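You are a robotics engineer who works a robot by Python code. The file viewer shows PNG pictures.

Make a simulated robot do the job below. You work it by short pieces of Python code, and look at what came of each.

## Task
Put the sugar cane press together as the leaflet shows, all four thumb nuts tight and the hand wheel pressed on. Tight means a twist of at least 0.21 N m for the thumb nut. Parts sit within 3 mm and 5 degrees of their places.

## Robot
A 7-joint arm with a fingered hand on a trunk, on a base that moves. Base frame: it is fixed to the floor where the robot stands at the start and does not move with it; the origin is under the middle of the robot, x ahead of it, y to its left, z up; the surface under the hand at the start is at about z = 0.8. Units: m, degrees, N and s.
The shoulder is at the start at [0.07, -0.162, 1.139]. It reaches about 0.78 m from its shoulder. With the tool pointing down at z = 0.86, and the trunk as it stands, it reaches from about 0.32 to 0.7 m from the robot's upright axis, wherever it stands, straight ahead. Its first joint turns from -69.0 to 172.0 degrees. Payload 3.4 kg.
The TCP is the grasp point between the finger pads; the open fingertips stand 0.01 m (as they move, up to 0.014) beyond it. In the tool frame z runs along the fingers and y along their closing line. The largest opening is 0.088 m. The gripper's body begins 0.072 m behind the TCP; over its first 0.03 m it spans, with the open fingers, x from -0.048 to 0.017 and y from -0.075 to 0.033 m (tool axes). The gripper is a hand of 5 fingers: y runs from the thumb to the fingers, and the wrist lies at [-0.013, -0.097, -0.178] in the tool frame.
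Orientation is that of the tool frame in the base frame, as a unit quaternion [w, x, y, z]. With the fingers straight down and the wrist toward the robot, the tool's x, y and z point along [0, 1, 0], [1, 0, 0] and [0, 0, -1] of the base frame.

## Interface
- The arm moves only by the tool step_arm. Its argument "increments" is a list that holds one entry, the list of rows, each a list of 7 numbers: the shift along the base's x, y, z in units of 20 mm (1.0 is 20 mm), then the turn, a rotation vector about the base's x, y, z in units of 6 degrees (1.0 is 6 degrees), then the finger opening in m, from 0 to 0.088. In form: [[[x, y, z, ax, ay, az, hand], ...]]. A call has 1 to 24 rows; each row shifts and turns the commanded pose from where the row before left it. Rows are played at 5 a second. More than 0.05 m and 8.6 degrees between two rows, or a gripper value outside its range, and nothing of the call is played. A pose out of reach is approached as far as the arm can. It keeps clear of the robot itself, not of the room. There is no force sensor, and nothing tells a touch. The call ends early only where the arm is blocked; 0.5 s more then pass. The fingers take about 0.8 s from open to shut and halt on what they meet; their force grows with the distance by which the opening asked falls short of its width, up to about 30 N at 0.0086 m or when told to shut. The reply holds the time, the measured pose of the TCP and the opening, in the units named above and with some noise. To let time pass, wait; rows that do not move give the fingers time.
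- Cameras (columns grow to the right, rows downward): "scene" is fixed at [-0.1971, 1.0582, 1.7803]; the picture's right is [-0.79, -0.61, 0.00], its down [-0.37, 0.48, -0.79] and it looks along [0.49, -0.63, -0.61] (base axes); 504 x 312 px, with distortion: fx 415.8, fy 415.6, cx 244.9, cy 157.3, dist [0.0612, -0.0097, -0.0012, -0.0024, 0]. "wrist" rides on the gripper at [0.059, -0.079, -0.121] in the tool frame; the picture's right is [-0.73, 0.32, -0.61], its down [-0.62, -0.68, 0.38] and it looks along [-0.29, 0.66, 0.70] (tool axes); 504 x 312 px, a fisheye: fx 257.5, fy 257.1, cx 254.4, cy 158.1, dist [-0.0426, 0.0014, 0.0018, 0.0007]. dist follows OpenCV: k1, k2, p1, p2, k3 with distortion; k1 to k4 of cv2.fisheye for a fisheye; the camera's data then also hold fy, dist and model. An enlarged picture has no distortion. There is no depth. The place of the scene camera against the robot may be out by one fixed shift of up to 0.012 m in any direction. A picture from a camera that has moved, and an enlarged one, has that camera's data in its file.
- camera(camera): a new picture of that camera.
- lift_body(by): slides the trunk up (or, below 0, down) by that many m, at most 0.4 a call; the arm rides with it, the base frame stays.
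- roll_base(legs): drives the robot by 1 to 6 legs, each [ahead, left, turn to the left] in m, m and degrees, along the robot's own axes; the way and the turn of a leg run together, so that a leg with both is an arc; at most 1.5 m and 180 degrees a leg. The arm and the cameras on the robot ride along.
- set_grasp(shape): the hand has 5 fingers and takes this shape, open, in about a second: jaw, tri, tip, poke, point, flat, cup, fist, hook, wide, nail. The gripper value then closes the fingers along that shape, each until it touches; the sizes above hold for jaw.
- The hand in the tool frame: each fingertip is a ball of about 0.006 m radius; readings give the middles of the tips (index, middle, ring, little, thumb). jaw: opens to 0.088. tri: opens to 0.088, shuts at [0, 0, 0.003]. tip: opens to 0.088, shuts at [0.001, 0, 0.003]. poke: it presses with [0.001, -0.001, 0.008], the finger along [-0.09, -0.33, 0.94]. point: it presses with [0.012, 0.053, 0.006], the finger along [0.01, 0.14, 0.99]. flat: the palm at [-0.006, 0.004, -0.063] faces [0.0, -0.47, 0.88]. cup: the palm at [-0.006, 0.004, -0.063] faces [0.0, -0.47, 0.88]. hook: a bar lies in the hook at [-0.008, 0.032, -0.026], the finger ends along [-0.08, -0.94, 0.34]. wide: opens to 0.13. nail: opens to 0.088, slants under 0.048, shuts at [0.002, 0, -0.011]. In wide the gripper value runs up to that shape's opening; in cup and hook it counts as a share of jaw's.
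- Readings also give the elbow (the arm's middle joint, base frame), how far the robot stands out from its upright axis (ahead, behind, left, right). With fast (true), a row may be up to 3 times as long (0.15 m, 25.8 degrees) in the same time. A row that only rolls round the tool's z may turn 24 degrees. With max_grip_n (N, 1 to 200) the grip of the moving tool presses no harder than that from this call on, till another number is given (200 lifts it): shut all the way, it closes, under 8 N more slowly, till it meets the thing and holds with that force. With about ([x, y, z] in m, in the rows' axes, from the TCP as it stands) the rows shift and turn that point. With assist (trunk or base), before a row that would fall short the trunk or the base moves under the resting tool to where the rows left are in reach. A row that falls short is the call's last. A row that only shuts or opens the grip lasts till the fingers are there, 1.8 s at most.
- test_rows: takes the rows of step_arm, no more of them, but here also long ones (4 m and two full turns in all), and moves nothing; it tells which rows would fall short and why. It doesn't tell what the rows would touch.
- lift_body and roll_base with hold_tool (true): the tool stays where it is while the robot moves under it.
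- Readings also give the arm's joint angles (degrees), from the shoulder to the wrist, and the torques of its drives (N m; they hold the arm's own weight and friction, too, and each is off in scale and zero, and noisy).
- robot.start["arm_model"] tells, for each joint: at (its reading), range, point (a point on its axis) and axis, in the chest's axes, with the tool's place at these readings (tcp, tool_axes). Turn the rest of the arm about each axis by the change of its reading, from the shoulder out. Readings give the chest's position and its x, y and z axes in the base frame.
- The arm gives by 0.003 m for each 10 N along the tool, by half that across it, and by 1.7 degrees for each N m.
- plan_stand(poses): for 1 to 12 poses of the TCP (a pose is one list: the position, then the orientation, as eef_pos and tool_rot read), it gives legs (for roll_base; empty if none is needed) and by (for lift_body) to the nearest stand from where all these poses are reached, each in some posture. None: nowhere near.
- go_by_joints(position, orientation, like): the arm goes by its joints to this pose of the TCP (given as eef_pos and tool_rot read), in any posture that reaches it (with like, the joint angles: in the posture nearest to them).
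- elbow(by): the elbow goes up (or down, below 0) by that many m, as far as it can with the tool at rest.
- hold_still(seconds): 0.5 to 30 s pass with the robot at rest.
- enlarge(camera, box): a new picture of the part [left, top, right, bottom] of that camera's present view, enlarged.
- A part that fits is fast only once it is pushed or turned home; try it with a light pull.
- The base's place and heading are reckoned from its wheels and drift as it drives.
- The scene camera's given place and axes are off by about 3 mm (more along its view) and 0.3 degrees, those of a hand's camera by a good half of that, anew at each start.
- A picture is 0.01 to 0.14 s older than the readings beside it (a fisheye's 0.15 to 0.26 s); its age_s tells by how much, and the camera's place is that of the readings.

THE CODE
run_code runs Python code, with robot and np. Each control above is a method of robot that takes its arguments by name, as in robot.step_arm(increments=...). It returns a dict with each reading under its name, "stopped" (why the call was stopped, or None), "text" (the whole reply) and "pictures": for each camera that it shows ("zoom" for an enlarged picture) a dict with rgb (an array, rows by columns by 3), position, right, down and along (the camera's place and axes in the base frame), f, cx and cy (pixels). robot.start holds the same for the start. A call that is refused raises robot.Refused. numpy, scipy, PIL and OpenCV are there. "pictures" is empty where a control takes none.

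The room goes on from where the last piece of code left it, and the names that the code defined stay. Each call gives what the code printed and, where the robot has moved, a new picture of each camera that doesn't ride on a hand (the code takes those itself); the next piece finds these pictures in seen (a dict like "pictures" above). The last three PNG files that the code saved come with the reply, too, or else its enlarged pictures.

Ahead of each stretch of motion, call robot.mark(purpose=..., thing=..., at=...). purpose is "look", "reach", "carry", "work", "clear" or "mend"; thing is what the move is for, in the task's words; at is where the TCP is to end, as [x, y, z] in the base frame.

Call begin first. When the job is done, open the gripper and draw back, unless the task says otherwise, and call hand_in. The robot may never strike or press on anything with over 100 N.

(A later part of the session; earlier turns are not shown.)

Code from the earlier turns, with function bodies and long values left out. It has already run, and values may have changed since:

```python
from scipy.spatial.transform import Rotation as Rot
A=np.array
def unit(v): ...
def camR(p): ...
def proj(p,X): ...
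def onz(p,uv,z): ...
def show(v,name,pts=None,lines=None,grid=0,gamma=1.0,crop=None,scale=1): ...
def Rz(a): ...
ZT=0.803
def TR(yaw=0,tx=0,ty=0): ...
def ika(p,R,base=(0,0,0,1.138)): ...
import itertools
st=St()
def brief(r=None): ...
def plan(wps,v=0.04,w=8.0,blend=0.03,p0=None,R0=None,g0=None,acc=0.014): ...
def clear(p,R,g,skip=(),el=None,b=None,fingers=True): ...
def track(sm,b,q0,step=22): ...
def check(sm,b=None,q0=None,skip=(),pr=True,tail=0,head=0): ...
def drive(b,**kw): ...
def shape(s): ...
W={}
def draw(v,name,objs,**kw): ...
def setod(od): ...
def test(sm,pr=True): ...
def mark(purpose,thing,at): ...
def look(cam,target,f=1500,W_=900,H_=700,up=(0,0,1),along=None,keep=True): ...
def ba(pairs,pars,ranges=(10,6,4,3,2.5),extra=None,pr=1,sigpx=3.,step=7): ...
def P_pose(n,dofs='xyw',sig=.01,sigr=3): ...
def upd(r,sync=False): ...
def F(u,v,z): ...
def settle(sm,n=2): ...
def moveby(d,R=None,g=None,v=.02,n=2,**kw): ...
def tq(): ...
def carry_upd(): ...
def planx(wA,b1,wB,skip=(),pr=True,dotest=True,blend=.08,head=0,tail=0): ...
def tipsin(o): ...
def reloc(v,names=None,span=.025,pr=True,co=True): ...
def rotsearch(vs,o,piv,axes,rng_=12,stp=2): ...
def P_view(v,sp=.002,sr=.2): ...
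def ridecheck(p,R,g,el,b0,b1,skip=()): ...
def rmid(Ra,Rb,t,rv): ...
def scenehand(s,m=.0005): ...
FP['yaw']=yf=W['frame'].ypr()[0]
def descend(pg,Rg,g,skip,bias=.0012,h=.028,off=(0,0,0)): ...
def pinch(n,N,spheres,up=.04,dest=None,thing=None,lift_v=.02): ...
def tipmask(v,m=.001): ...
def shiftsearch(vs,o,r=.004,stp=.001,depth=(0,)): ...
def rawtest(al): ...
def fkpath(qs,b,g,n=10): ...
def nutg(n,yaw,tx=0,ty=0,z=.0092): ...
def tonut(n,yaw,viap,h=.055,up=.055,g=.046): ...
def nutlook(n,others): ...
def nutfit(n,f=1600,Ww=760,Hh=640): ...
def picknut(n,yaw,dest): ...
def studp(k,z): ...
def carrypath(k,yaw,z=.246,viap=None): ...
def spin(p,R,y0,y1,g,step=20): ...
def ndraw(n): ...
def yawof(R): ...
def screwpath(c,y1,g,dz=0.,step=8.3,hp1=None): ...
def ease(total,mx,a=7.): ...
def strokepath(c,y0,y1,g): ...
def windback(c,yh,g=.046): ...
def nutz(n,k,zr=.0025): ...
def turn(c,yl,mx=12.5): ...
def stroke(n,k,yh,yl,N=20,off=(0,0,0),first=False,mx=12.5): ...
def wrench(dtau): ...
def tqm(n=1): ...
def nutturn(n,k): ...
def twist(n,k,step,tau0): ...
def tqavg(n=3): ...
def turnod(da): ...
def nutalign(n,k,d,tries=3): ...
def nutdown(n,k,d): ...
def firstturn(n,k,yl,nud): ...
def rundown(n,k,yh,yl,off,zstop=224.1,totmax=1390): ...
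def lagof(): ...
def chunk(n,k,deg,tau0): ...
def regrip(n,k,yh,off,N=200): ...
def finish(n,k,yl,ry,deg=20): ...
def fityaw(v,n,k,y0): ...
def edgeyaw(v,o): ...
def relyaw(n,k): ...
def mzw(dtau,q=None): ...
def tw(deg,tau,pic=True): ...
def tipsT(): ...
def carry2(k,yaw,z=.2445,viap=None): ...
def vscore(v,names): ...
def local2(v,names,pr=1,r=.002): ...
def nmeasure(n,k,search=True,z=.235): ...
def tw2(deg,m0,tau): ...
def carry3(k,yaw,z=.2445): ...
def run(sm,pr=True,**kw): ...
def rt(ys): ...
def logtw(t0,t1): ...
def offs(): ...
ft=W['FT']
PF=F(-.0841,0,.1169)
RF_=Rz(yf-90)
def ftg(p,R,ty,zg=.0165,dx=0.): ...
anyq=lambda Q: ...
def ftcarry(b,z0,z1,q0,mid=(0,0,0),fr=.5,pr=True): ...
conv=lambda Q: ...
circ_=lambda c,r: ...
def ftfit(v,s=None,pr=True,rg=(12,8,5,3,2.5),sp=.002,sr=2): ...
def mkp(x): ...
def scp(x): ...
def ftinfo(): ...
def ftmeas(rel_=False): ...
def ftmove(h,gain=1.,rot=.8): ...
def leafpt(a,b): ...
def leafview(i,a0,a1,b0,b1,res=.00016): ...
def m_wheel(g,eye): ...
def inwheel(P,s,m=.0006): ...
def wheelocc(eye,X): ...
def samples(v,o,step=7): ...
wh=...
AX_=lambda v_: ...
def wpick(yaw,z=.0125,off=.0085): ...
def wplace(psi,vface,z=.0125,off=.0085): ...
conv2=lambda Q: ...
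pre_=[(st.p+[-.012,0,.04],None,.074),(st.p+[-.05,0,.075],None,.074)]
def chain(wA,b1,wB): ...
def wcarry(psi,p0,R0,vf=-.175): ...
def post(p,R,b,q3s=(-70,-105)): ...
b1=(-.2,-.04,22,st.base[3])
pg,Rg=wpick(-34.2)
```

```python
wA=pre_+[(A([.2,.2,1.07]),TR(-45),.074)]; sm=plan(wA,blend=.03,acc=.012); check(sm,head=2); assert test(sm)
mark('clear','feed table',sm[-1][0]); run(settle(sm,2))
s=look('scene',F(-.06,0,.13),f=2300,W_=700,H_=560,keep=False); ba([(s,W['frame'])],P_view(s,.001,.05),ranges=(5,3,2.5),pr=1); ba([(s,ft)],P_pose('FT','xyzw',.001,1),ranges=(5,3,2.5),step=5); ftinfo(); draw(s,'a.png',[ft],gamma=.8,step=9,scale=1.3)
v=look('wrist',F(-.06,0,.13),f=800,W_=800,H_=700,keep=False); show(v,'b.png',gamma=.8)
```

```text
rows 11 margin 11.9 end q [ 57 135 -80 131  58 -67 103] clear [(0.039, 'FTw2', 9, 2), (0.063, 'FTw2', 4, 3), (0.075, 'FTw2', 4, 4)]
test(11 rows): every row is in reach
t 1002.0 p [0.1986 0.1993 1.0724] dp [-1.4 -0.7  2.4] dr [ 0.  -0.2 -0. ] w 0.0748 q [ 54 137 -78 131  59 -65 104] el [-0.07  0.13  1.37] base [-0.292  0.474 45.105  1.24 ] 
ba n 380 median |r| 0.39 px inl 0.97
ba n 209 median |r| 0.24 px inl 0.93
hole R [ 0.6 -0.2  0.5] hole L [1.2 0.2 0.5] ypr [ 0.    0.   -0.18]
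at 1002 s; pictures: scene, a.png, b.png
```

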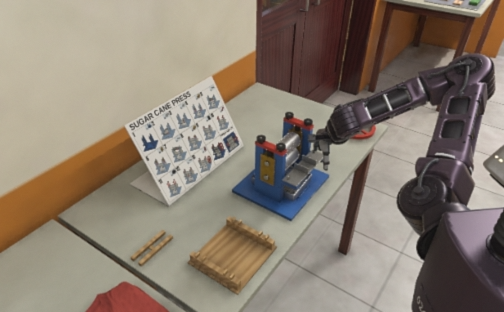

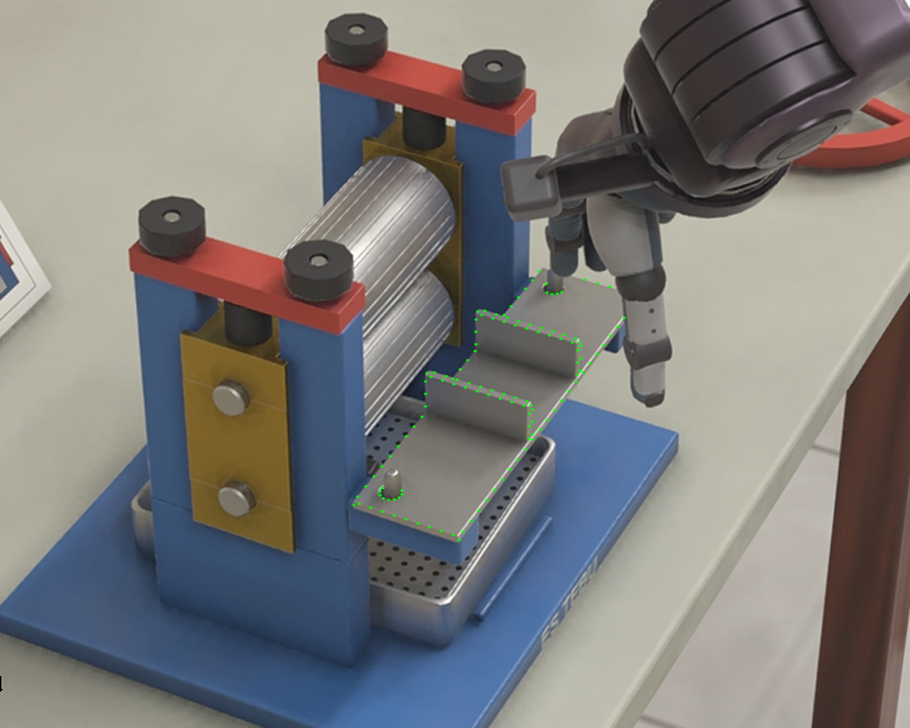

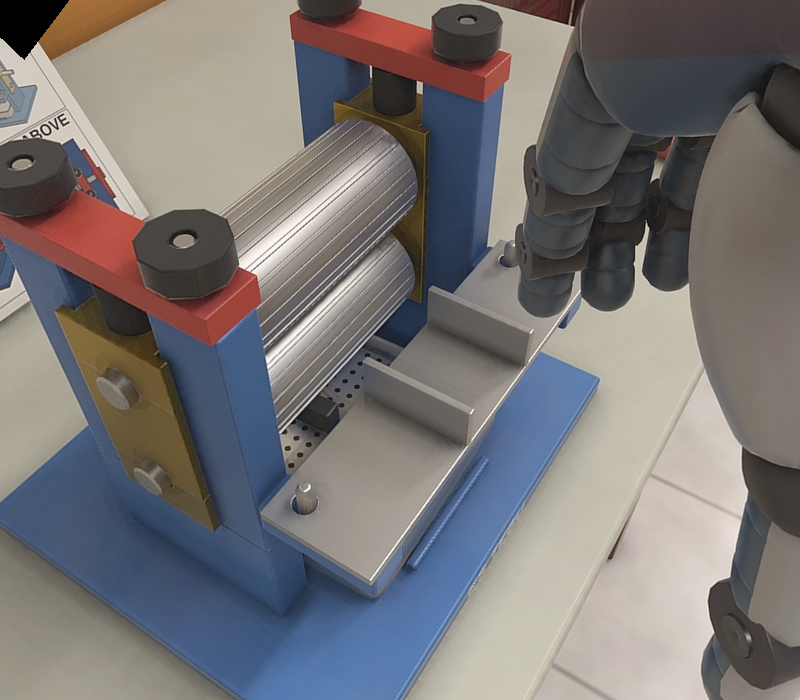

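```python
sB=look('scene',F(0,.04,.14),f=2500,W_=700,H_=600,keep=False); ba([(sB,W['frame'])],P_view(sB,.001,.05),ranges=(5,3,2.5),pr=0); print((sB['nudge']*1000).round(2))
ft.p=PF.copy(); ft.R=RF_.copy()
mark('reach','hand wheel',pg); shape('tip'); b1=b1[:3]+(st.base[3],); print(ridecheck(st.p,st.R,.088,st.el,st.base,b1)); drive(b1); st.stand+=1; upd(robot.hold_still(seconds=.5),sync=True)
cam=st.mp+st.mR@[.059,-.079,-.121]; v=look('wrist',A([.3,-.38,.8]),f=500,W_=1000,H_=760); draw(v,'a.png',[wh,W['frame']],gamma=.8,step=6)
```

```text
[ 0.15  0.01 -0.02 -0.04 -0.01 -0.34]
tip 0.0843 [[0.0008, 0.0458, 0.0027], [-0.0077, -0.0028, -0.0351], [-0.0212, -0.0061, -0.0445], [-0.0309, -0.0083, -0.0476], [0.0002, -0.0502, 0.0013]]
((0.08695316658939094, 'nutA', 4, np.float64(0.265)), np.float64(0.26))
t 1006.3 p [ 0.1243 -0.5095  1.0722] dp [0. 0. 0.] dr [0. 0. 0.] w 0.0843 q [ 54 137 -78 132  59 -65 104] el [-0.11 -0.46  1.37] base [-0.204 -0.056 20.105  1.239]
at 1007 s; pictures: scene, a.png
```

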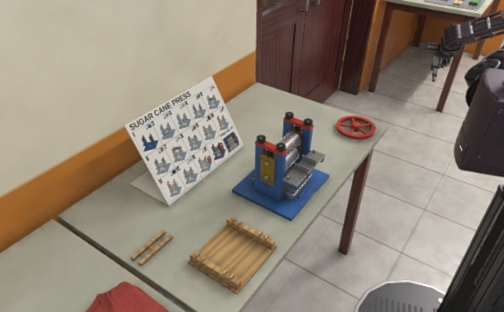

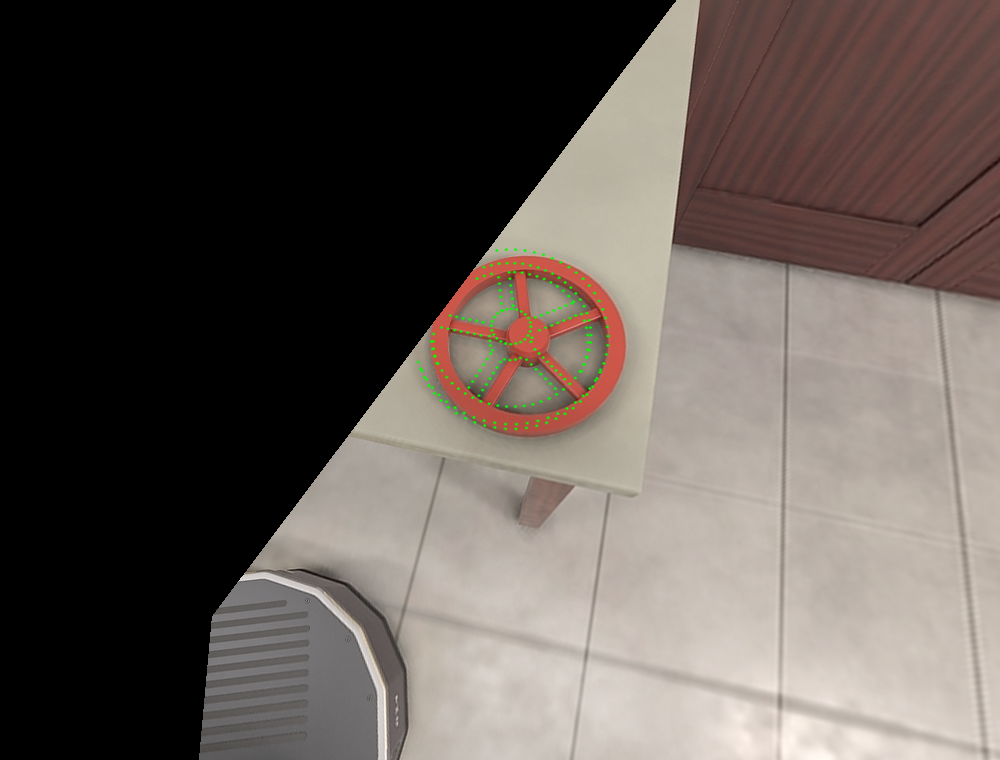

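```python
s=look('scene',wh.p+[0,0,.015],f=2450,W_=420,H_=300); p0=wh.p.copy(); ba([(s,wh)],P_pose('wheel','xyw',.002,2),ranges=(4,3,2.5),step=3); print(wh,((wh.p-p0)*1000).round(1))
v=look('wrist',wh.p+[0,0,.01],f=1200,W_=800,H_=700); od0=st.od.copy(); reloc(v,['wheel'],span=.03); draw(v,'a.png',[wh],gamma=.8,step=8); brief()
```

```text
ba n 554 median |r| 0.14 px inl 1.00
p=[ 0.335  -0.3776  0.8013] ypr=[19.84  0.    0.  ] [-1.9 -0.   0. ]
ba n 527 median |r| 0.29 px inl 0.98
reloc shift mm [ 2.3 13.6  0. ] deg 0.46
t 1006.9 p [ 0.1285 -0.4982  1.0708] dp [ 0. -0.  0.] dr [-0. -0. -0.] w 0.0843 q [ 54 137 -78 131  59 -65 104] el [-0.11 -0.46  1.37] base [-0.205 -0.046 20.56   1.24 ]
at 1007 s; pictures: a.png
```

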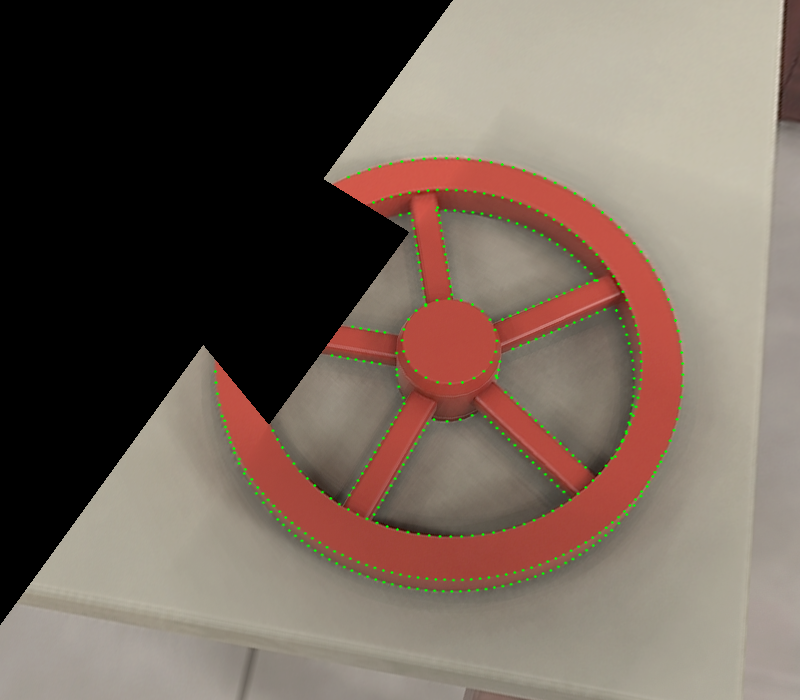

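```python
n='wheel'; o=wh; GW=.058; YW=(wh.ypr()[0]+90-144); pg,Rg=wpick(YW); print(YW)
sm=plan([(pg+[-.03,-.015,.11],Rg,GW),(pg+[0,0,.05],Rg,GW)],blend=.05,v=.045); check(sm,skip=('wheel',)); assert test(sm+[(pg,Rg,GW)])
mark('reach','hand wheel',pg); run(settle(sm,3))
v=look('wrist',wh.p+[0,0,.012],f=800,W_=1000,H_=900); tipmask(v); p0=wh.p.copy(); shiftsearch([v],o,.004); o.p=onz(v,proj(v,o.p)[0],ZT); ba([(v,o)],P_pose(n,'xyw',.003,2),ranges=(8,5,3,2.5),step=6); print(o,((o.p-p0)*1000).round(1)); draw(v,'a.png',[o],gamma=.8,step=9); print(st.r['fingertips'])
```

```text
-34.158347165670065
rows 11 margin 16.8 end q [ 22  82 -55  98  32 -55  96] clear [(0.057, 'table', 4, 10), (0.063, 'table', 4, 9), (0.08, 'table', 4, 8)]
test(12 rows): every row is in reach
t 1010.5 p [ 0.3382 -0.3712  0.8677] dp [-1.3 -0.2  0.9] dr [0.2 0.1 0. ] w 0.0585 q [ 45  84 -82  99  32 -54 101] el [ 0.11 -0.45  1.2 ] base [-0.204 -0.045 20.56   1.241] 
shifted [4. 0. 0.] 4.96
ba n 857 median |r| 0.30 px inl 0.98
p=[ 0.3313 -0.3781  0.8013] ypr=[19.75  0.    0.  ] [-3.7 -0.5  0. ]
[[0.0003, 0.0355, 0.0028], [-0.0078, -0.0025, -0.0399], [-0.0208, -0.006, -0.0461], [-0.0306, -0.0071, -0.0508], [-0.0004, -0.0349, 0.0028]]
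at 1011 s; pictures: scene, a.png
```

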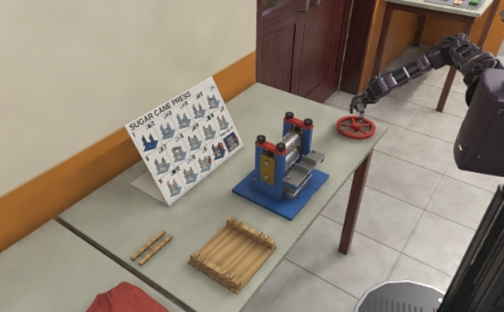

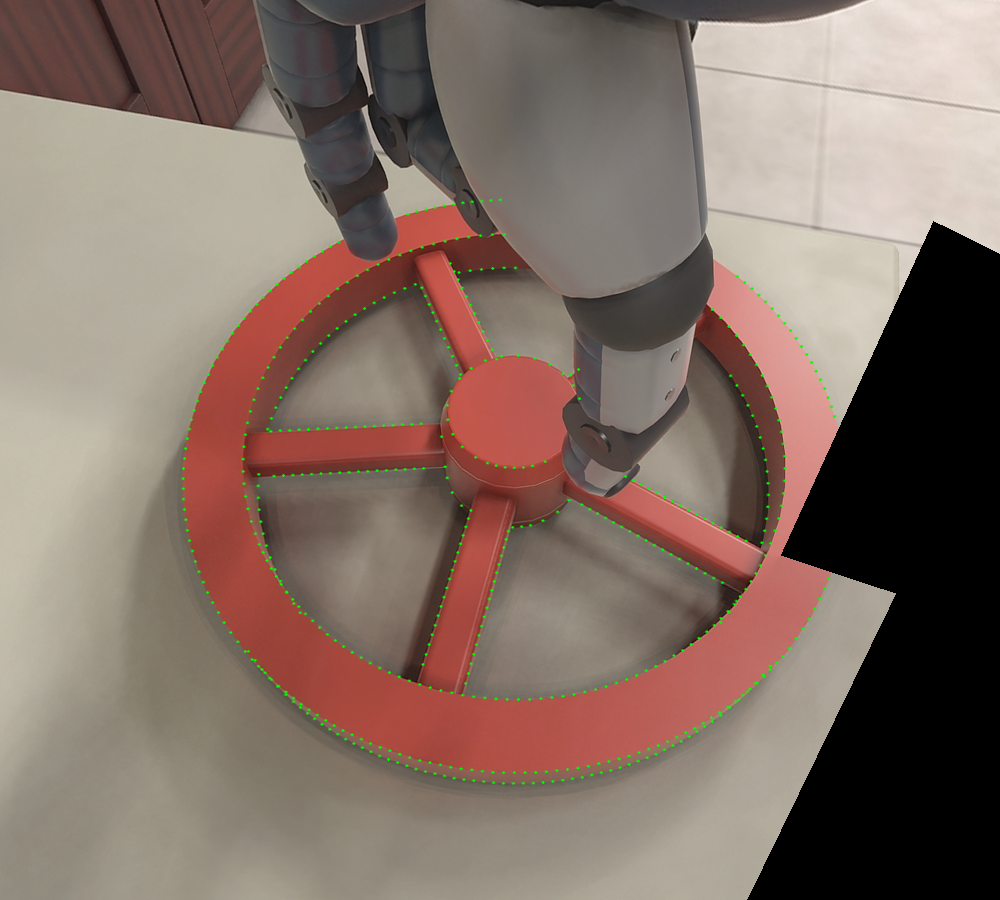

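```python
d_=p0-o.p; setod(st.od+A([d_[0],d_[1],0])); o.p=p0.copy(); YW=(wh.ypr()[0]+90-144); pg,Rg=wpick(YW,off=.008); bias_=(st.mp-st.p)*[.7,.7,0]
descend(pg-bias_,Rg,GW,(n,'table'),bias=-.0003,h=.026); upd(robot.hold_still(seconds=.5))
v=look('wrist',wh.p+[0,0,.012],f=900,W_=1000,H_=900); tipmask(v); ba([(v,o)],P_pose(n,'xyzw',.002,1),ranges=(8,5,3,2.5),step=6); print(o,((o.p-p0)*1000).round(1),'hub in tool',((o.p-st.mp)@st.mR*1000).round(1),tipsin(o)[[0,4]].tolist()); draw(v,'a.png',[o],gamma=.8,step=12)
```

```text
rows 5 margin 33.0 end q [ 48  77 -93  91  27 -48 109] clear [(0.211, 'shaft2', 37, 1), (0.211, 'shaft2', 37, 0), (0.211, 'shaft2', 37, 2)]
test(5 rows): every row is in reach
at grasp: err mm [-0.5 -0.6  0.8] q [ 40.  78. -83.  92.  27. -49. 107.] el [ 0.09 -0.42  1.17]
ba n 917 median |r| 0.48 px inl 0.94
p=[ 0.3359 -0.3777  0.8017] ypr=[19.96  0.    0.  ] [ 0.9 -0.1  0.4] hub in tool [-7.   0.2 16. ] [[26.6, -24.4, 13.1], [-15.2, 32.3, 13.3]]
at 1012 s; pictures: scene, a.png
```

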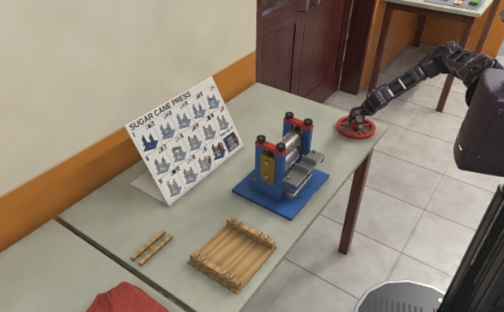

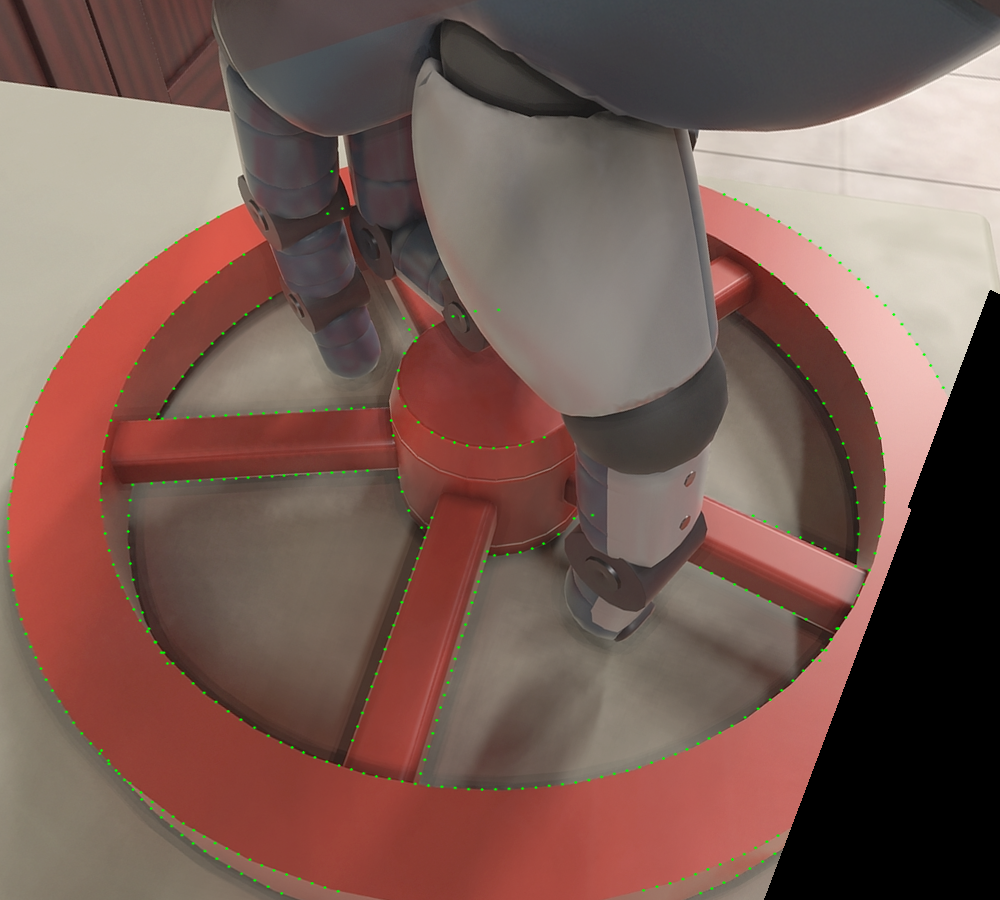

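```python
WS=[[.073*np.cos(t),.073*np.sin(t),.013,.0095] for t in np.linspace(0,2*np.pi,28,endpoint=False)]+[[.012*np.cos(t),.012*np.sin(t),.006,.006] for t in np.linspace(0,2*np.pi,6,endpoint=False)]
tau0=tqm(); pinch(n,24,WS,up=.015,dest=wplace(0,-.1284)[0],thing='hand wheel',lift_v=.008); upd(robot.hold_still(seconds=.5)); carry_upd()
def wfit(rg=(14,8,5,3,2.5),search=False,f=700):
    o=wh; carry_upd(); v=look('wrist',o.p+o.R@[0,0,.012],f=f,W_=1000,H_=900,keep=False); tipmask(v)
    if search: rotsearch([v],o,st.mp+st.mR@[0,0,.003],[st.mR[:,1]],15,1.5)
    ba([(v,o)],P_pose('wheel','xyzrpw',.002,2),ranges=rg,step=7); st.v=v
    st.hp=(o.p-st.mp)@st.mR; st.hR=st.mR.T@o.R; st.held=np.c_[st.hp+st.hs[:,:3]@st.hR.T,st.hs[:,3]]
    print('in hand',(st.hp*1000).round(1),'axis in tool',np.degrees(st.hR[:2,2]).round(1),'w',st.r['gripper_width'],tipsin(o)[[0,4]].tolist()); return v
v=wfit(search=True); draw(v,'a.png',[o],gamma=.8,step=12); print(wrench(tqm()-tau0)[0])
```

```text
in hand [-7.3047  0.2679 14.1757] [179.9   0.1  36. ]
w 0.0263 [[18.1, -10.1, 11.0], [-2.0, 2.2, 59.4], [-4.4, 18.9, 12.5]]
turned (np.float64(15.0),)
ba n 695 median |r| 0.31 px inl 0.97
in hand [-5.8  1.2 17.1] axis in tool [-12.    0.2] w 0.0234 [[17.8, -8.8, 13.0], [-4.3, 19.8, 13.4]]
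[1.1412 0.4025 1.3739]
at 1017 s; pictures: scene, a.png
```

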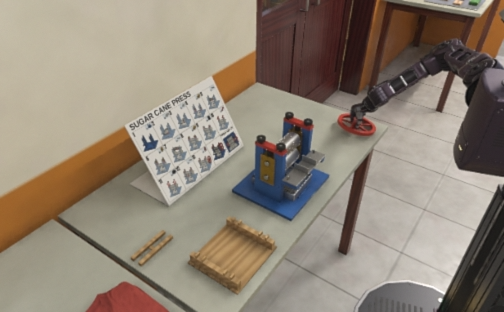

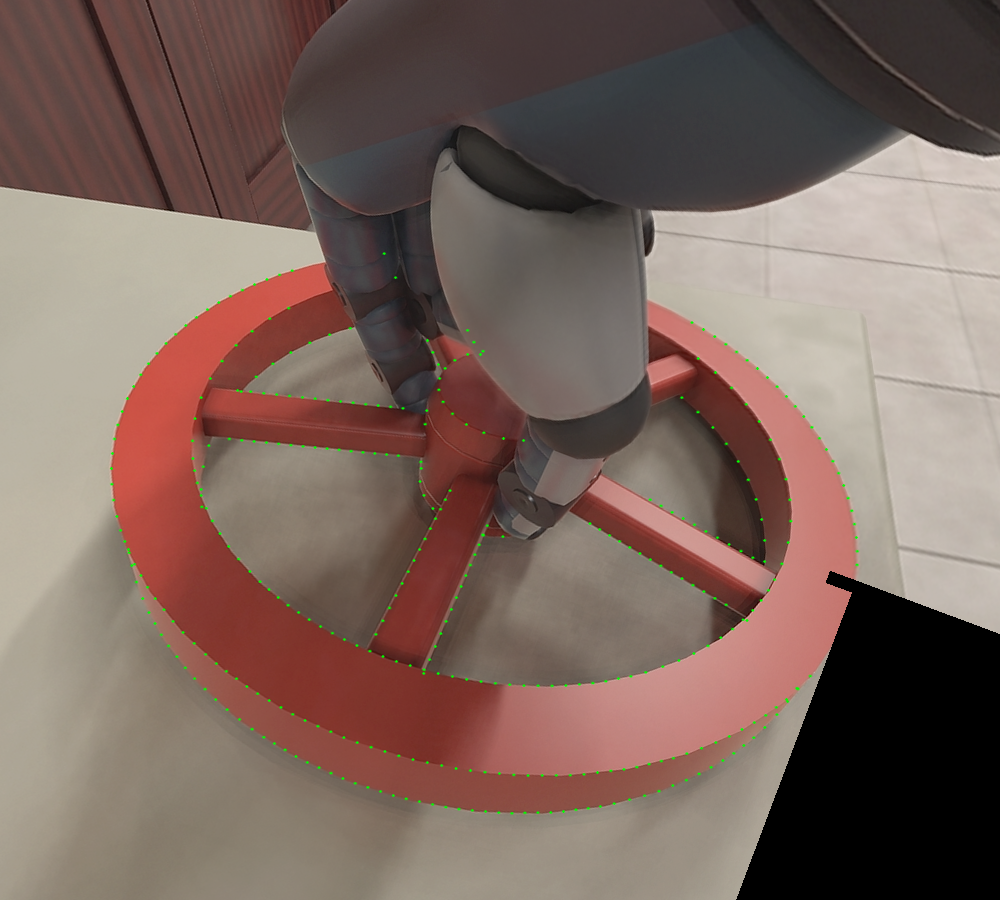

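```python
def lowest():
    t=np.linspace(0,2*np.pi,72); P=np.c_[.08*np.cos(t),.08*np.sin(t),np.full(72,.006)]@wh.R.T+wh.p; return round((P[:,2].min()-ZT)*1000,1)
print(lowest(),(wh.p[2]-ZT)*1000)
upd(robot.hold_still(seconds=1.5)); v=wfit(rg=(6,4,3)); print(lowest(),A(st.r['fingertips'])*1000)
s=look('scene',wh.p+[0,0,.015],f=2450,W_=420,H_=340,keep=False); draw(s,'b.png',[wh],scale=2.2,step=7,gamma=.8)
v2=look('wrist',wh.p+wh.R@[0,0,.014],f=1500,W_=760,H_=640,keep=False); show(v2,'a.png',gamma=.6)
```

```text
0.9 11.822210965776069
ba n 702 median |r| 0.31 px inl 0.96
in hand [-5.9  1.2 17.1] axis in tool [-11.8   0.2] w 0.0234 [[17.8, -8.8, 13.0], [-4.3, 19.8, 13.4]]
1.1 [[ -0.5  19.3   2.8]
 [ -7.3  -2.5 -49.2]
 [-21.   -3.6 -54.6]
 [-30.9  -5.3 -58.8]
 [  0.3 -16.8   2.1]]
at 1018 s; pictures: scene, b.png, a.png
```

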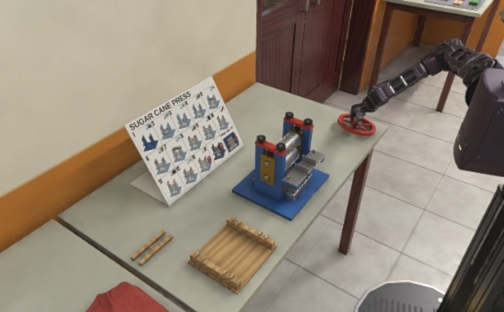

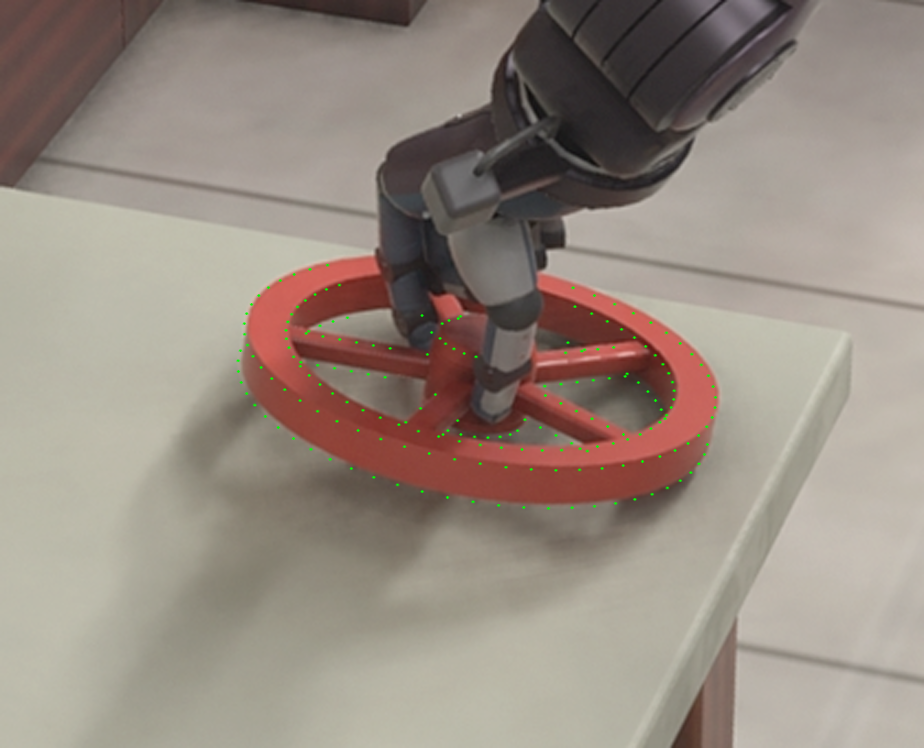

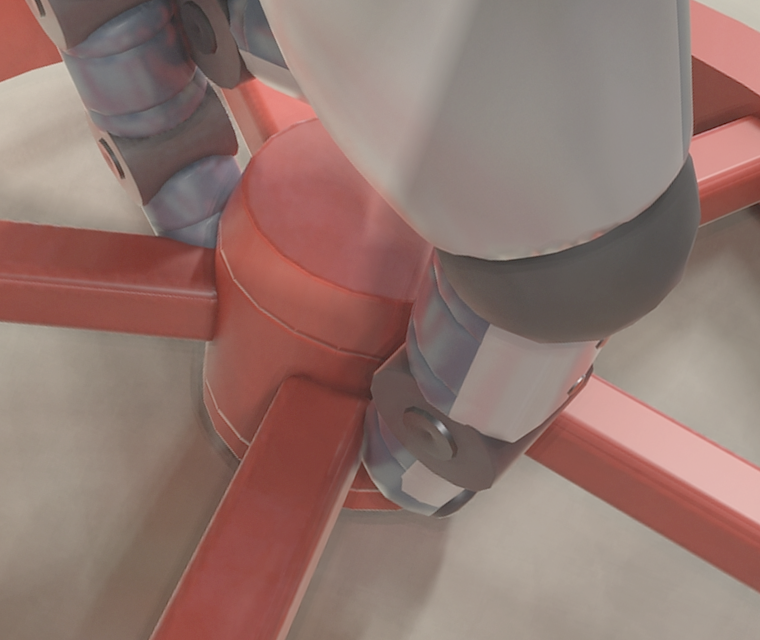

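```python
moveby([0,0,.015],v=.008,n=3,pr=False); v=wfit(search=True); print(lowest()); draw(v,'a.png',[o],gamma=.8,step=12)
```

```text
turned (np.float64(1.5),)
ba n 693 median |r| 0.33 px inl 0.97
in hand [-5.9  1.2 17.1] axis in tool [-12.1   0.2] w 0.0233 [[18.6, -9.8, 13.2], [-4.7, 18.1, 13.3]]
16.5
at 1019 s; pictures: scene, a.png
```

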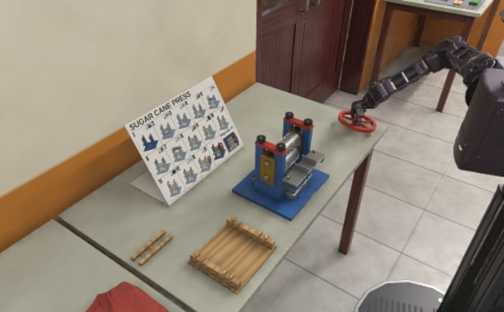

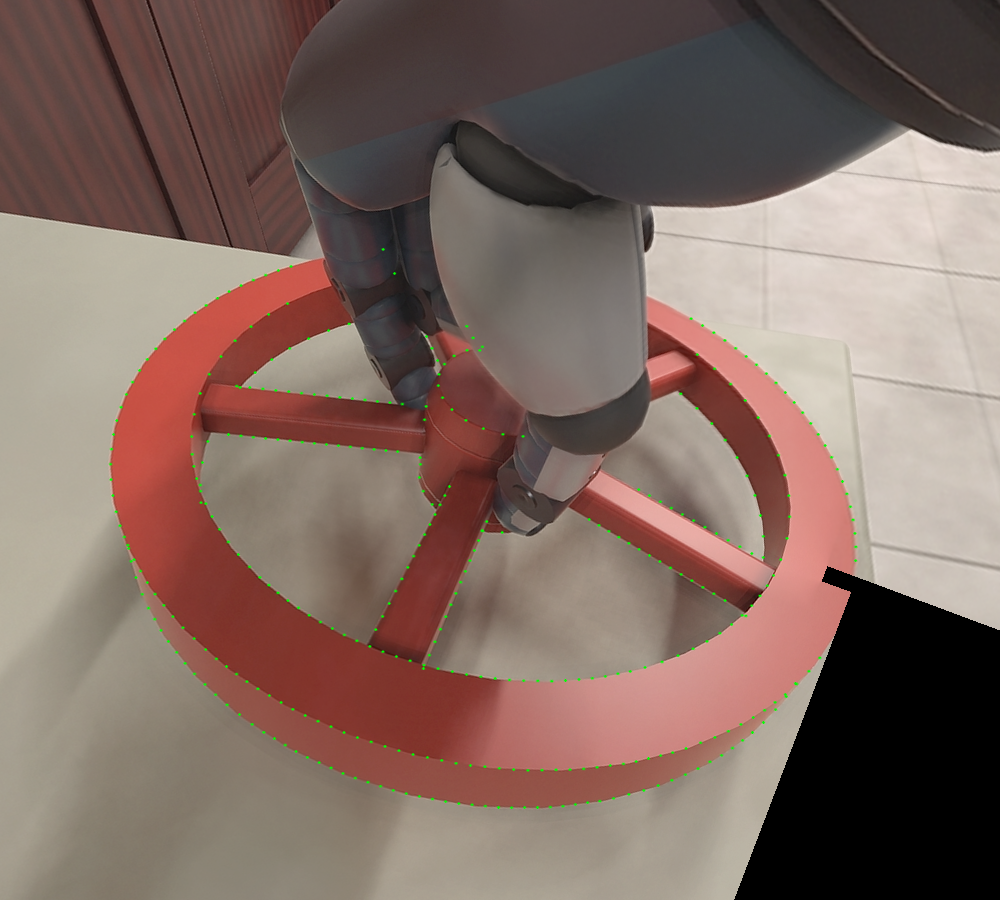

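```python
VH=W['frame'].R[:,1]
def wtool(psi,vf):
    R=Rz(yf)@Rot.from_euler('x',90,degrees=True).as_matrix()@TR(psi); a=R@st.hR[:,2]; ax=np.cross(a,-VH); R=Rot.from_rotvec(unit(ax)*np.arcsin(min(1,np.linalg.norm(ax)))).as_matrix()@R
    return AX_(vf)-R@st.hp,R
for ps in(-15,0,10,20,30):
    p,R=wtool(ps,-.1284); Q,mm,E=ika(p,R,st.base); k_=(Q[:,5]>0)&(Q[:,0]>0)&(Q[:,2]<0); L=[]
    for q3 in(-60,-85,-110):
        j=np.where(k_)[0][np.argmin(np.abs(Q[k_,2]-q3))]; L.append((round(mm[j]),Q[j].round().astype(int).tolist()))
    print(ps,L,clear(p,R,.036,('shaft2',)))
out=[]
for ps in(0,10,20):
  for vp,fr in itertools.product(((.345,-.31,.95),(.36,-.27,.965),(.35,-.3,.99)),(.45,.65)):
    pp,Rp=wtool(ps,-.175); wp=[(st.p+[0,.005,.05],None,0.),(A(vp),rmid(st.R,Rp,fr,[0,0,0]),0.),(pp-VH*.04,Rp,0.),(pp,Rp,0.,.015)]
    sm=plan(wp,blend=.05,v=.035,w=6.5,acc=.008); s2=plan([(*wtool(ps,-.112),0.)],p0=pp,R0=Rp,g0=0.); m,qs,es=track(sm+s2,st.base,st.q)
    c=min(clear(p,R,.036,(),None if es is None else es[i],st.base) for i,(p,R,g) in enumerate(sm[2:-3]))
    print(ps,vp,fr,len(sm),round(m),None if qs is None else qs[-1].round().astype(int),round(float(c[0]),3),c[1],rawtest(sm+s2)[:60])
```

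```text
-15 [(6, [44, 63, -70, 89, -4, 11, 166]), (29, [52, 64, -82, 89, 22, 12, 143]), (40, [70, 63, -107, 89, 57, 18, 115])] (0.026478098666956495, 'shaft1', 57)
0 [(47, [31, 60, -56, 88, 19, 14, 125]), (56, [54, 63, -90, 88, 62, 23, 92]), (33, [71, 62, -114, 88, 76, 31, 85])] (0.026491346989571257, 'shaft1', 56)
10 [(58, [35, 60, -65, 86, 45, 23, 93]), (51, [50, 62, -87, 86, 64, 30, 81]), (37, [65, 61, -110, 86, 76, 38, 76])] (0.026469688783890055, 'shaft1', 55)
20 [(50, [33, 58, -63, 83, 46, 31, 83]), (44, [46, 60, -84, 83, 62, 37, 74]), (36, [60, 59, -106, 83, 74, 45, 69])] (0.026409093336495153, 'shaft1', 55)
30 [(42, [31, 55, -62, 78, 44, 39, 76]), (36, [43, 57, -81, 78, 58, 45, 68]), (25, [62, 56, -112, 78, 75, 56, 62])] (0.02646304336190093, 'shaft1', 54)
0 (0.345, -0.31, 0.95) 0.45 21 25 [ 13  40 -15  89 105 -26  18] 0.057 shaft2 every row is in reach
0 (0.345, -0.31, 0.95) 0.65 22 25 [ 13  40 -15  89 105 -26  18] 0.057 table every row is in reach
0 (0.36, -0.27, 0.965) 0.45 21 24 [ 13  40 -15  89 105 -26  18] 0.057 shaft2 every row is in reach
0 (0.36, -0.27, 0.965) 0.65 21 25 [ 13  40 -15  89 105 -26  18] 0.058 shaft2 every row is in reach
0 (0.35, -0.3, 0.99) 0.45 21 21 [ 13  40 -15  89 105 -26  18] 0.057 shaft2 every row is in reach
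0 (0.35, -0.3, 0.99) 0.65 21 24 [ 13  40 -15  89 105 -26  18] 0.059 shaft2 every row is in reach
10 (0.345, -0.31, 0.95) 0.45 21 24 [ 10  35 -10  87 114 -28  -4] 0.058 shaft2 every row is in reach
10 (0.345, -0.31, 0.95) 0.65 22 25 [ 10  35 -10  87 114 -28  -4] 0.058 table every row is in reach
10 (0.36, -0.27, 0.965) 0.45 21 24 [ 10  35 -10  87 114 -28  -4] 0.058 shaft2 every row is in reach
10 (0.36, -0.27, 0.965) 0.65 21 24 [ 10  35 -10  87 114 -28  -4] 0.059 shaft2 every row is in reach
10 (0.35, -0.3, 0.99) 0.45 21 22 [ 10  35 -10  87 114 -28  -4] 0.058 shaft2 every row is in reach
10 (0.35, -0.3, 0.99) 0.65 22 25 [ 10  35 -10  87 114 -28  -4] 0.058 shaft2 every row is in reach
20 (0.345, -0.31, 0.95) 0.45 22 25 [ 10  30  -4  83 122 -32 -24] 0.057 shaft2 every row is in reach
20 (0.345, -0.31, 0.95) 0.65 22 25 [ 10  30  -4  83 122 -32 -24] 0.059 table every row is in reach
20 (0.36, -0.27, 0.965) 0.45 22 24 [ 10  30  -4  83 122 -32 -24] 0.057 shaft2 every row is in reach
20 (0.36, -0.27, 0.965) 0.65 22 25 [ 10  30  -4  83 122 -32 -24] 0.058 shaft2 every row is in reach
20 (0.35, -0.3, 0.99) 0.45 22 25 [ 10  30  -4  83 122 -32 -24] 0.057 shaft2 every row is in reach
20 (0.35, -0.3, 0.99) 0.65 22 25 [ 10  30  -4  83 122 -32 -24] 0.058 shaft2 every row is in reach
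at 1019 s; pictures: scene
```

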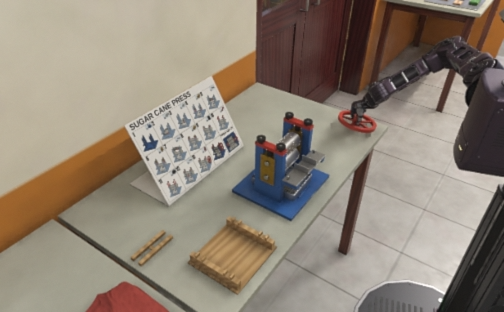

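```python
PS=10; pp,Rp=wtool(PS,-.175)
def nearq(p,R,qref):
    Q,mm,E=ika(p,R,st.base); return Q[np.argmin(np.abs(Q-qref).sum(1))]
qa=nearq(st.p+[0,0,.055],st.R,st.q); qb=nearq(pp-VH*.035,Rp,A([50,68,-87,90,58,24,86.])); print(st.q,qa.round(),qb.round())
mid=fkpath([qa,qb],st.base,0.,n=4); print([m_[0].round(3).tolist() for m_ in mid])
wp=[(st.p+[0,0,.055],None,0.)]+mid[:-1]+[(pp-VH*.035,Rp,0.),(pp,Rp,0.,.015)]
sm=plan(wp,blend=.03,v=.032,w=6.,acc=.008); s2=plan([(*wtool(PS,-.112),0.)],p0=pp,R0=Rp,g0=0.); check(sm[2:-3],q0=qa); print(len(sm)); print(test(sm+s2)); print(min(clear(p,R,.036)[0] for p,R,g in sm[2:-3]))
```

```text
[ 42.3  81.9 -81.3  96.4  29.9 -51.5 103.5] [ 21.  86. -51. 103.  36. -58.  95.] [ 54.  68. -97.  79.  54.  42.  96.]
[[0.362, -0.292, 0.874], [0.379, -0.217, 0.881], [0.389, -0.158, 0.918], [0.39, -0.123, 0.973]]
rows 17 margin 35.4 end q [  6  37   5  80 121 -43 -11] clear [(0.005, 'table', 57, 8), (0.006, 'table', 57, 7), (0.009, 'table', 56, 9)]
22
test(26 rows): every row is in reach
True
0.005122844280269516
at 1019 s; pictures: scene
```

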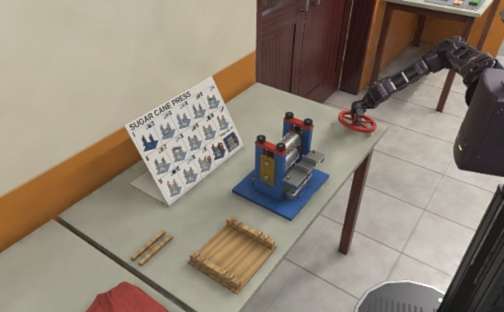

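```python
wp=[(st.p+[0,.005,.05],None,0.),(A([.352,-.295,.965]),rmid(st.R,Rp,.52,[0,0,0]),0.),(pp-VH*.04,Rp,0.),(pp,Rp,0.,.015)]
sm=plan(wp,blend=.05,v=.032,w=6.,acc=.008); print(len(sm),min(clear(p,R,.036)[0] for p,R,g in sm[3:-3])); assert test(sm+s2)
mark('carry','hand wheel',wtool(PS,-.1284)[0]); run(sm); upd(robot.hold_still(seconds=.6)); brief()
v=wfit(search=True,f=560); draw(v,'a.png',[o,W['frame'],W['R2'],W['BAR1']],gamma=.8,step=10)
s=look('scene',AX_(-.14),f=2300,W_=600,H_=560,keep=False); draw(s,'b.png',[wh],scale=1.5,step=7,gamma=.8)
```

```text
22 0.05824582858379267
test(26 rows): every row is in reach
t 1024.5 p [ 0.3888 -0.0877  0.9711] dp [ 0.3  0.  -1.7] dr [-0.4  0.1 -0.1] w 0.022 q [ 21  61 -44  83  17  25 117] el [ 0.12 -0.39  1.09] base [-0.2   -0.045 20.56   1.241] 
t 1025.1 p [ 0.3888 -0.0879  0.971 ] dp [ 0.3 -0.2 -1.7] dr [-0.4  0.1 -0.1] w 0.022 q [ 21  61 -44  83  17  25 117] el [ 0.12 -0.39  1.09] base [-0.2   -0.045 20.56   1.241] 
turned (np.float64(0.0),)
ba n 556 median |r| 0.27 px inl 0.97
in hand [-7.4  1.3 17.1] axis in tool [-9.1  1.9] w 0.022 [[17.3, -8.1, 14.5], [-3.6, 19.2, 12.8]]
at 1025 s; pictures: scene, a.png, b.png
```

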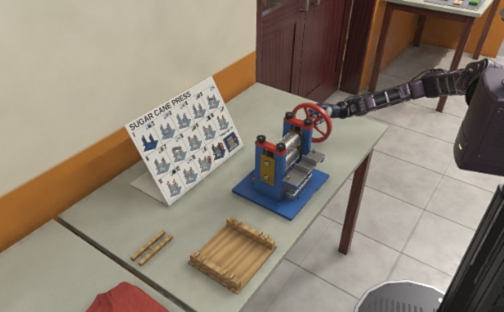

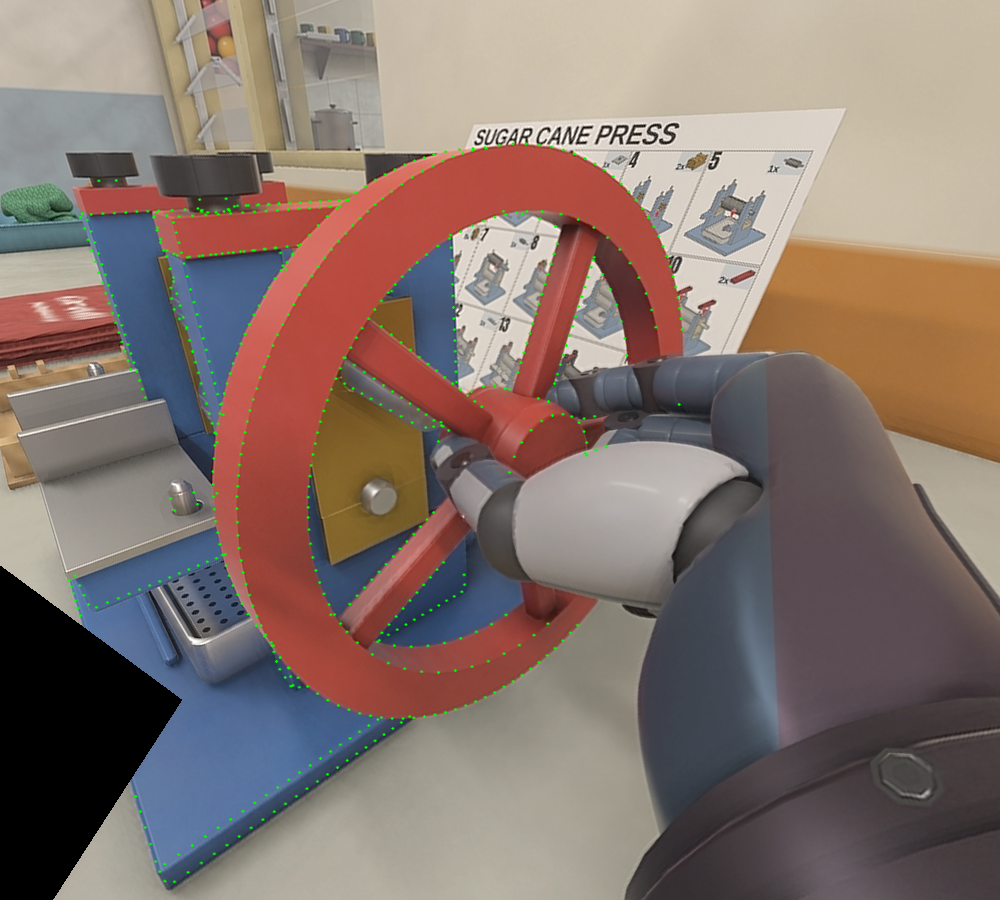

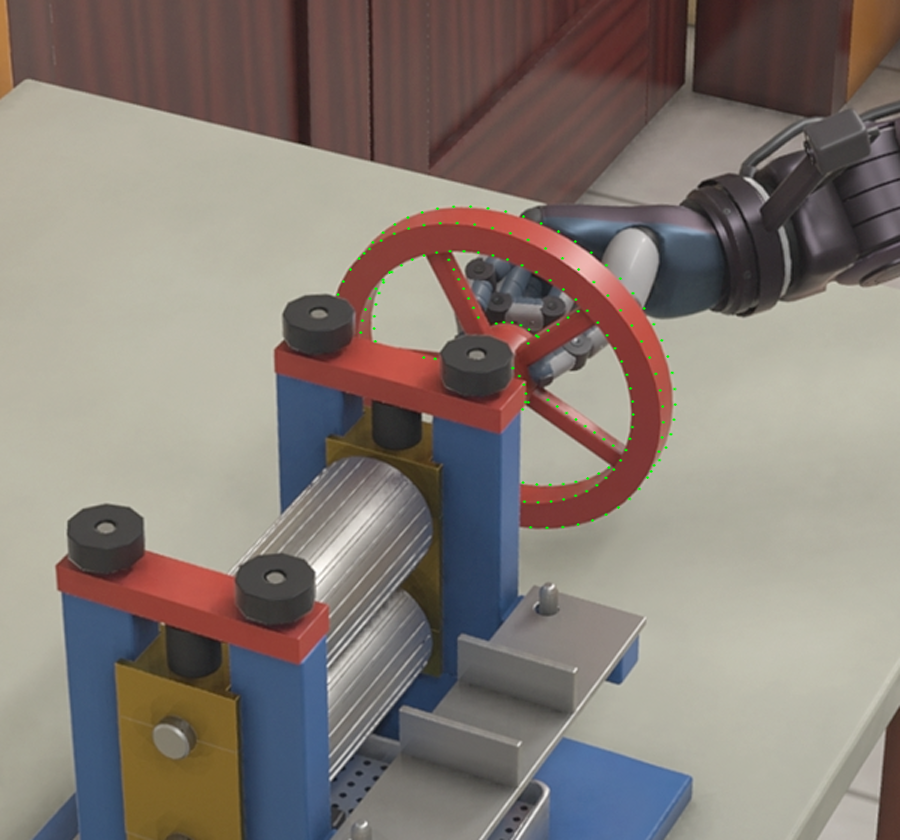

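```python
def winfo():
    Rf=W['frame'].R; d=(wh.p-AX_(0))@Rf*1000; a=np.degrees((-wh.R[:,2])@Rf); print('hub face u,v,z',d.round(2),'axis u,z',a[[0,2]].round(2),'w',st.r['gripper_width']); return d,a[[0,2]]
def wmeas(rel_=False,pic=True):
    carry_upd(); v=look('wrist',AX_(-.135)+[-.025,0,0],f=620,W_=1000,H_=950); tipmask(v)
    s=look('scene',AX_(-.10),f=2400,W_=620,H_=600); scenehand(s,0.)
    ba([(v,wh)],P_pose('wheel','xyzrpw',.002,2),ranges=(12,8,4,3),step=8,pr=0); st.hp=(wh.p-st.mp)@st.mR; st.hR=st.mR.T@wh.R
    if rel_: reloc(v,['frame','BAR1','FT'],span=.008); carry_upd(); v.setdefault('nudge',np.zeros(6))
    else:
        c0,R0=v['position'].copy(),camR(v).T.copy(); local2(v,['frame','BAR1','FT'],pr=1,r=.0012); M=camR(v).T@R0.T; wh.p=v['position']+M@(wh.p-c0); wh.R=M@wh.R
    print('wrist only:',end=' '); winfo()
    ba([(s,W['frame'])],P_view(s,.001,.05),ranges=(5,3,2.5),pr=0); ba([(v,wh),(s,wh),(s,wh)],P_pose('wheel','xyzrpw',.002,1.5),ranges=(6,4,3,2.5),step=6,pr=1); st.v,st.s=v,s
    if pic: draw(v,'a.png',[wh,W['frame'],W['R2'],W['BAR1'],ft],gamma=.8,step=10); draw(s,'b.png',[wh,W['frame']],scale=1.5,step=8,gamma=.8)
    return winfo()
d,a=wmeas(True); print((st.mp-st.p)*1000)
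vn=look('wrist',studp('RF',.222),f=1500,W_=700,H_=360,keep=False); show(vn,'c.png',gamma=.55,scale=1.3)
```

```text
ba n 545 median |r| 0.75 px inl 0.79
reloc shift mm [ 0.6  2.1 -0. ] deg 0.11
wrist only: hub face u,v,z [   1.25 -173.57   -3.24] axis u,z [-1.22 -3.76] w 0.022
ba n 1083 median |r| 0.40 px inl 0.93
hub face u,v,z [   1.13 -173.7    -3.08] axis u,z [-1.33 -3.65] w 0.022
[ 0.2937 -0.1549 -1.745 ]
at 1025 s; pictures: a.png, b.png, c.png
```

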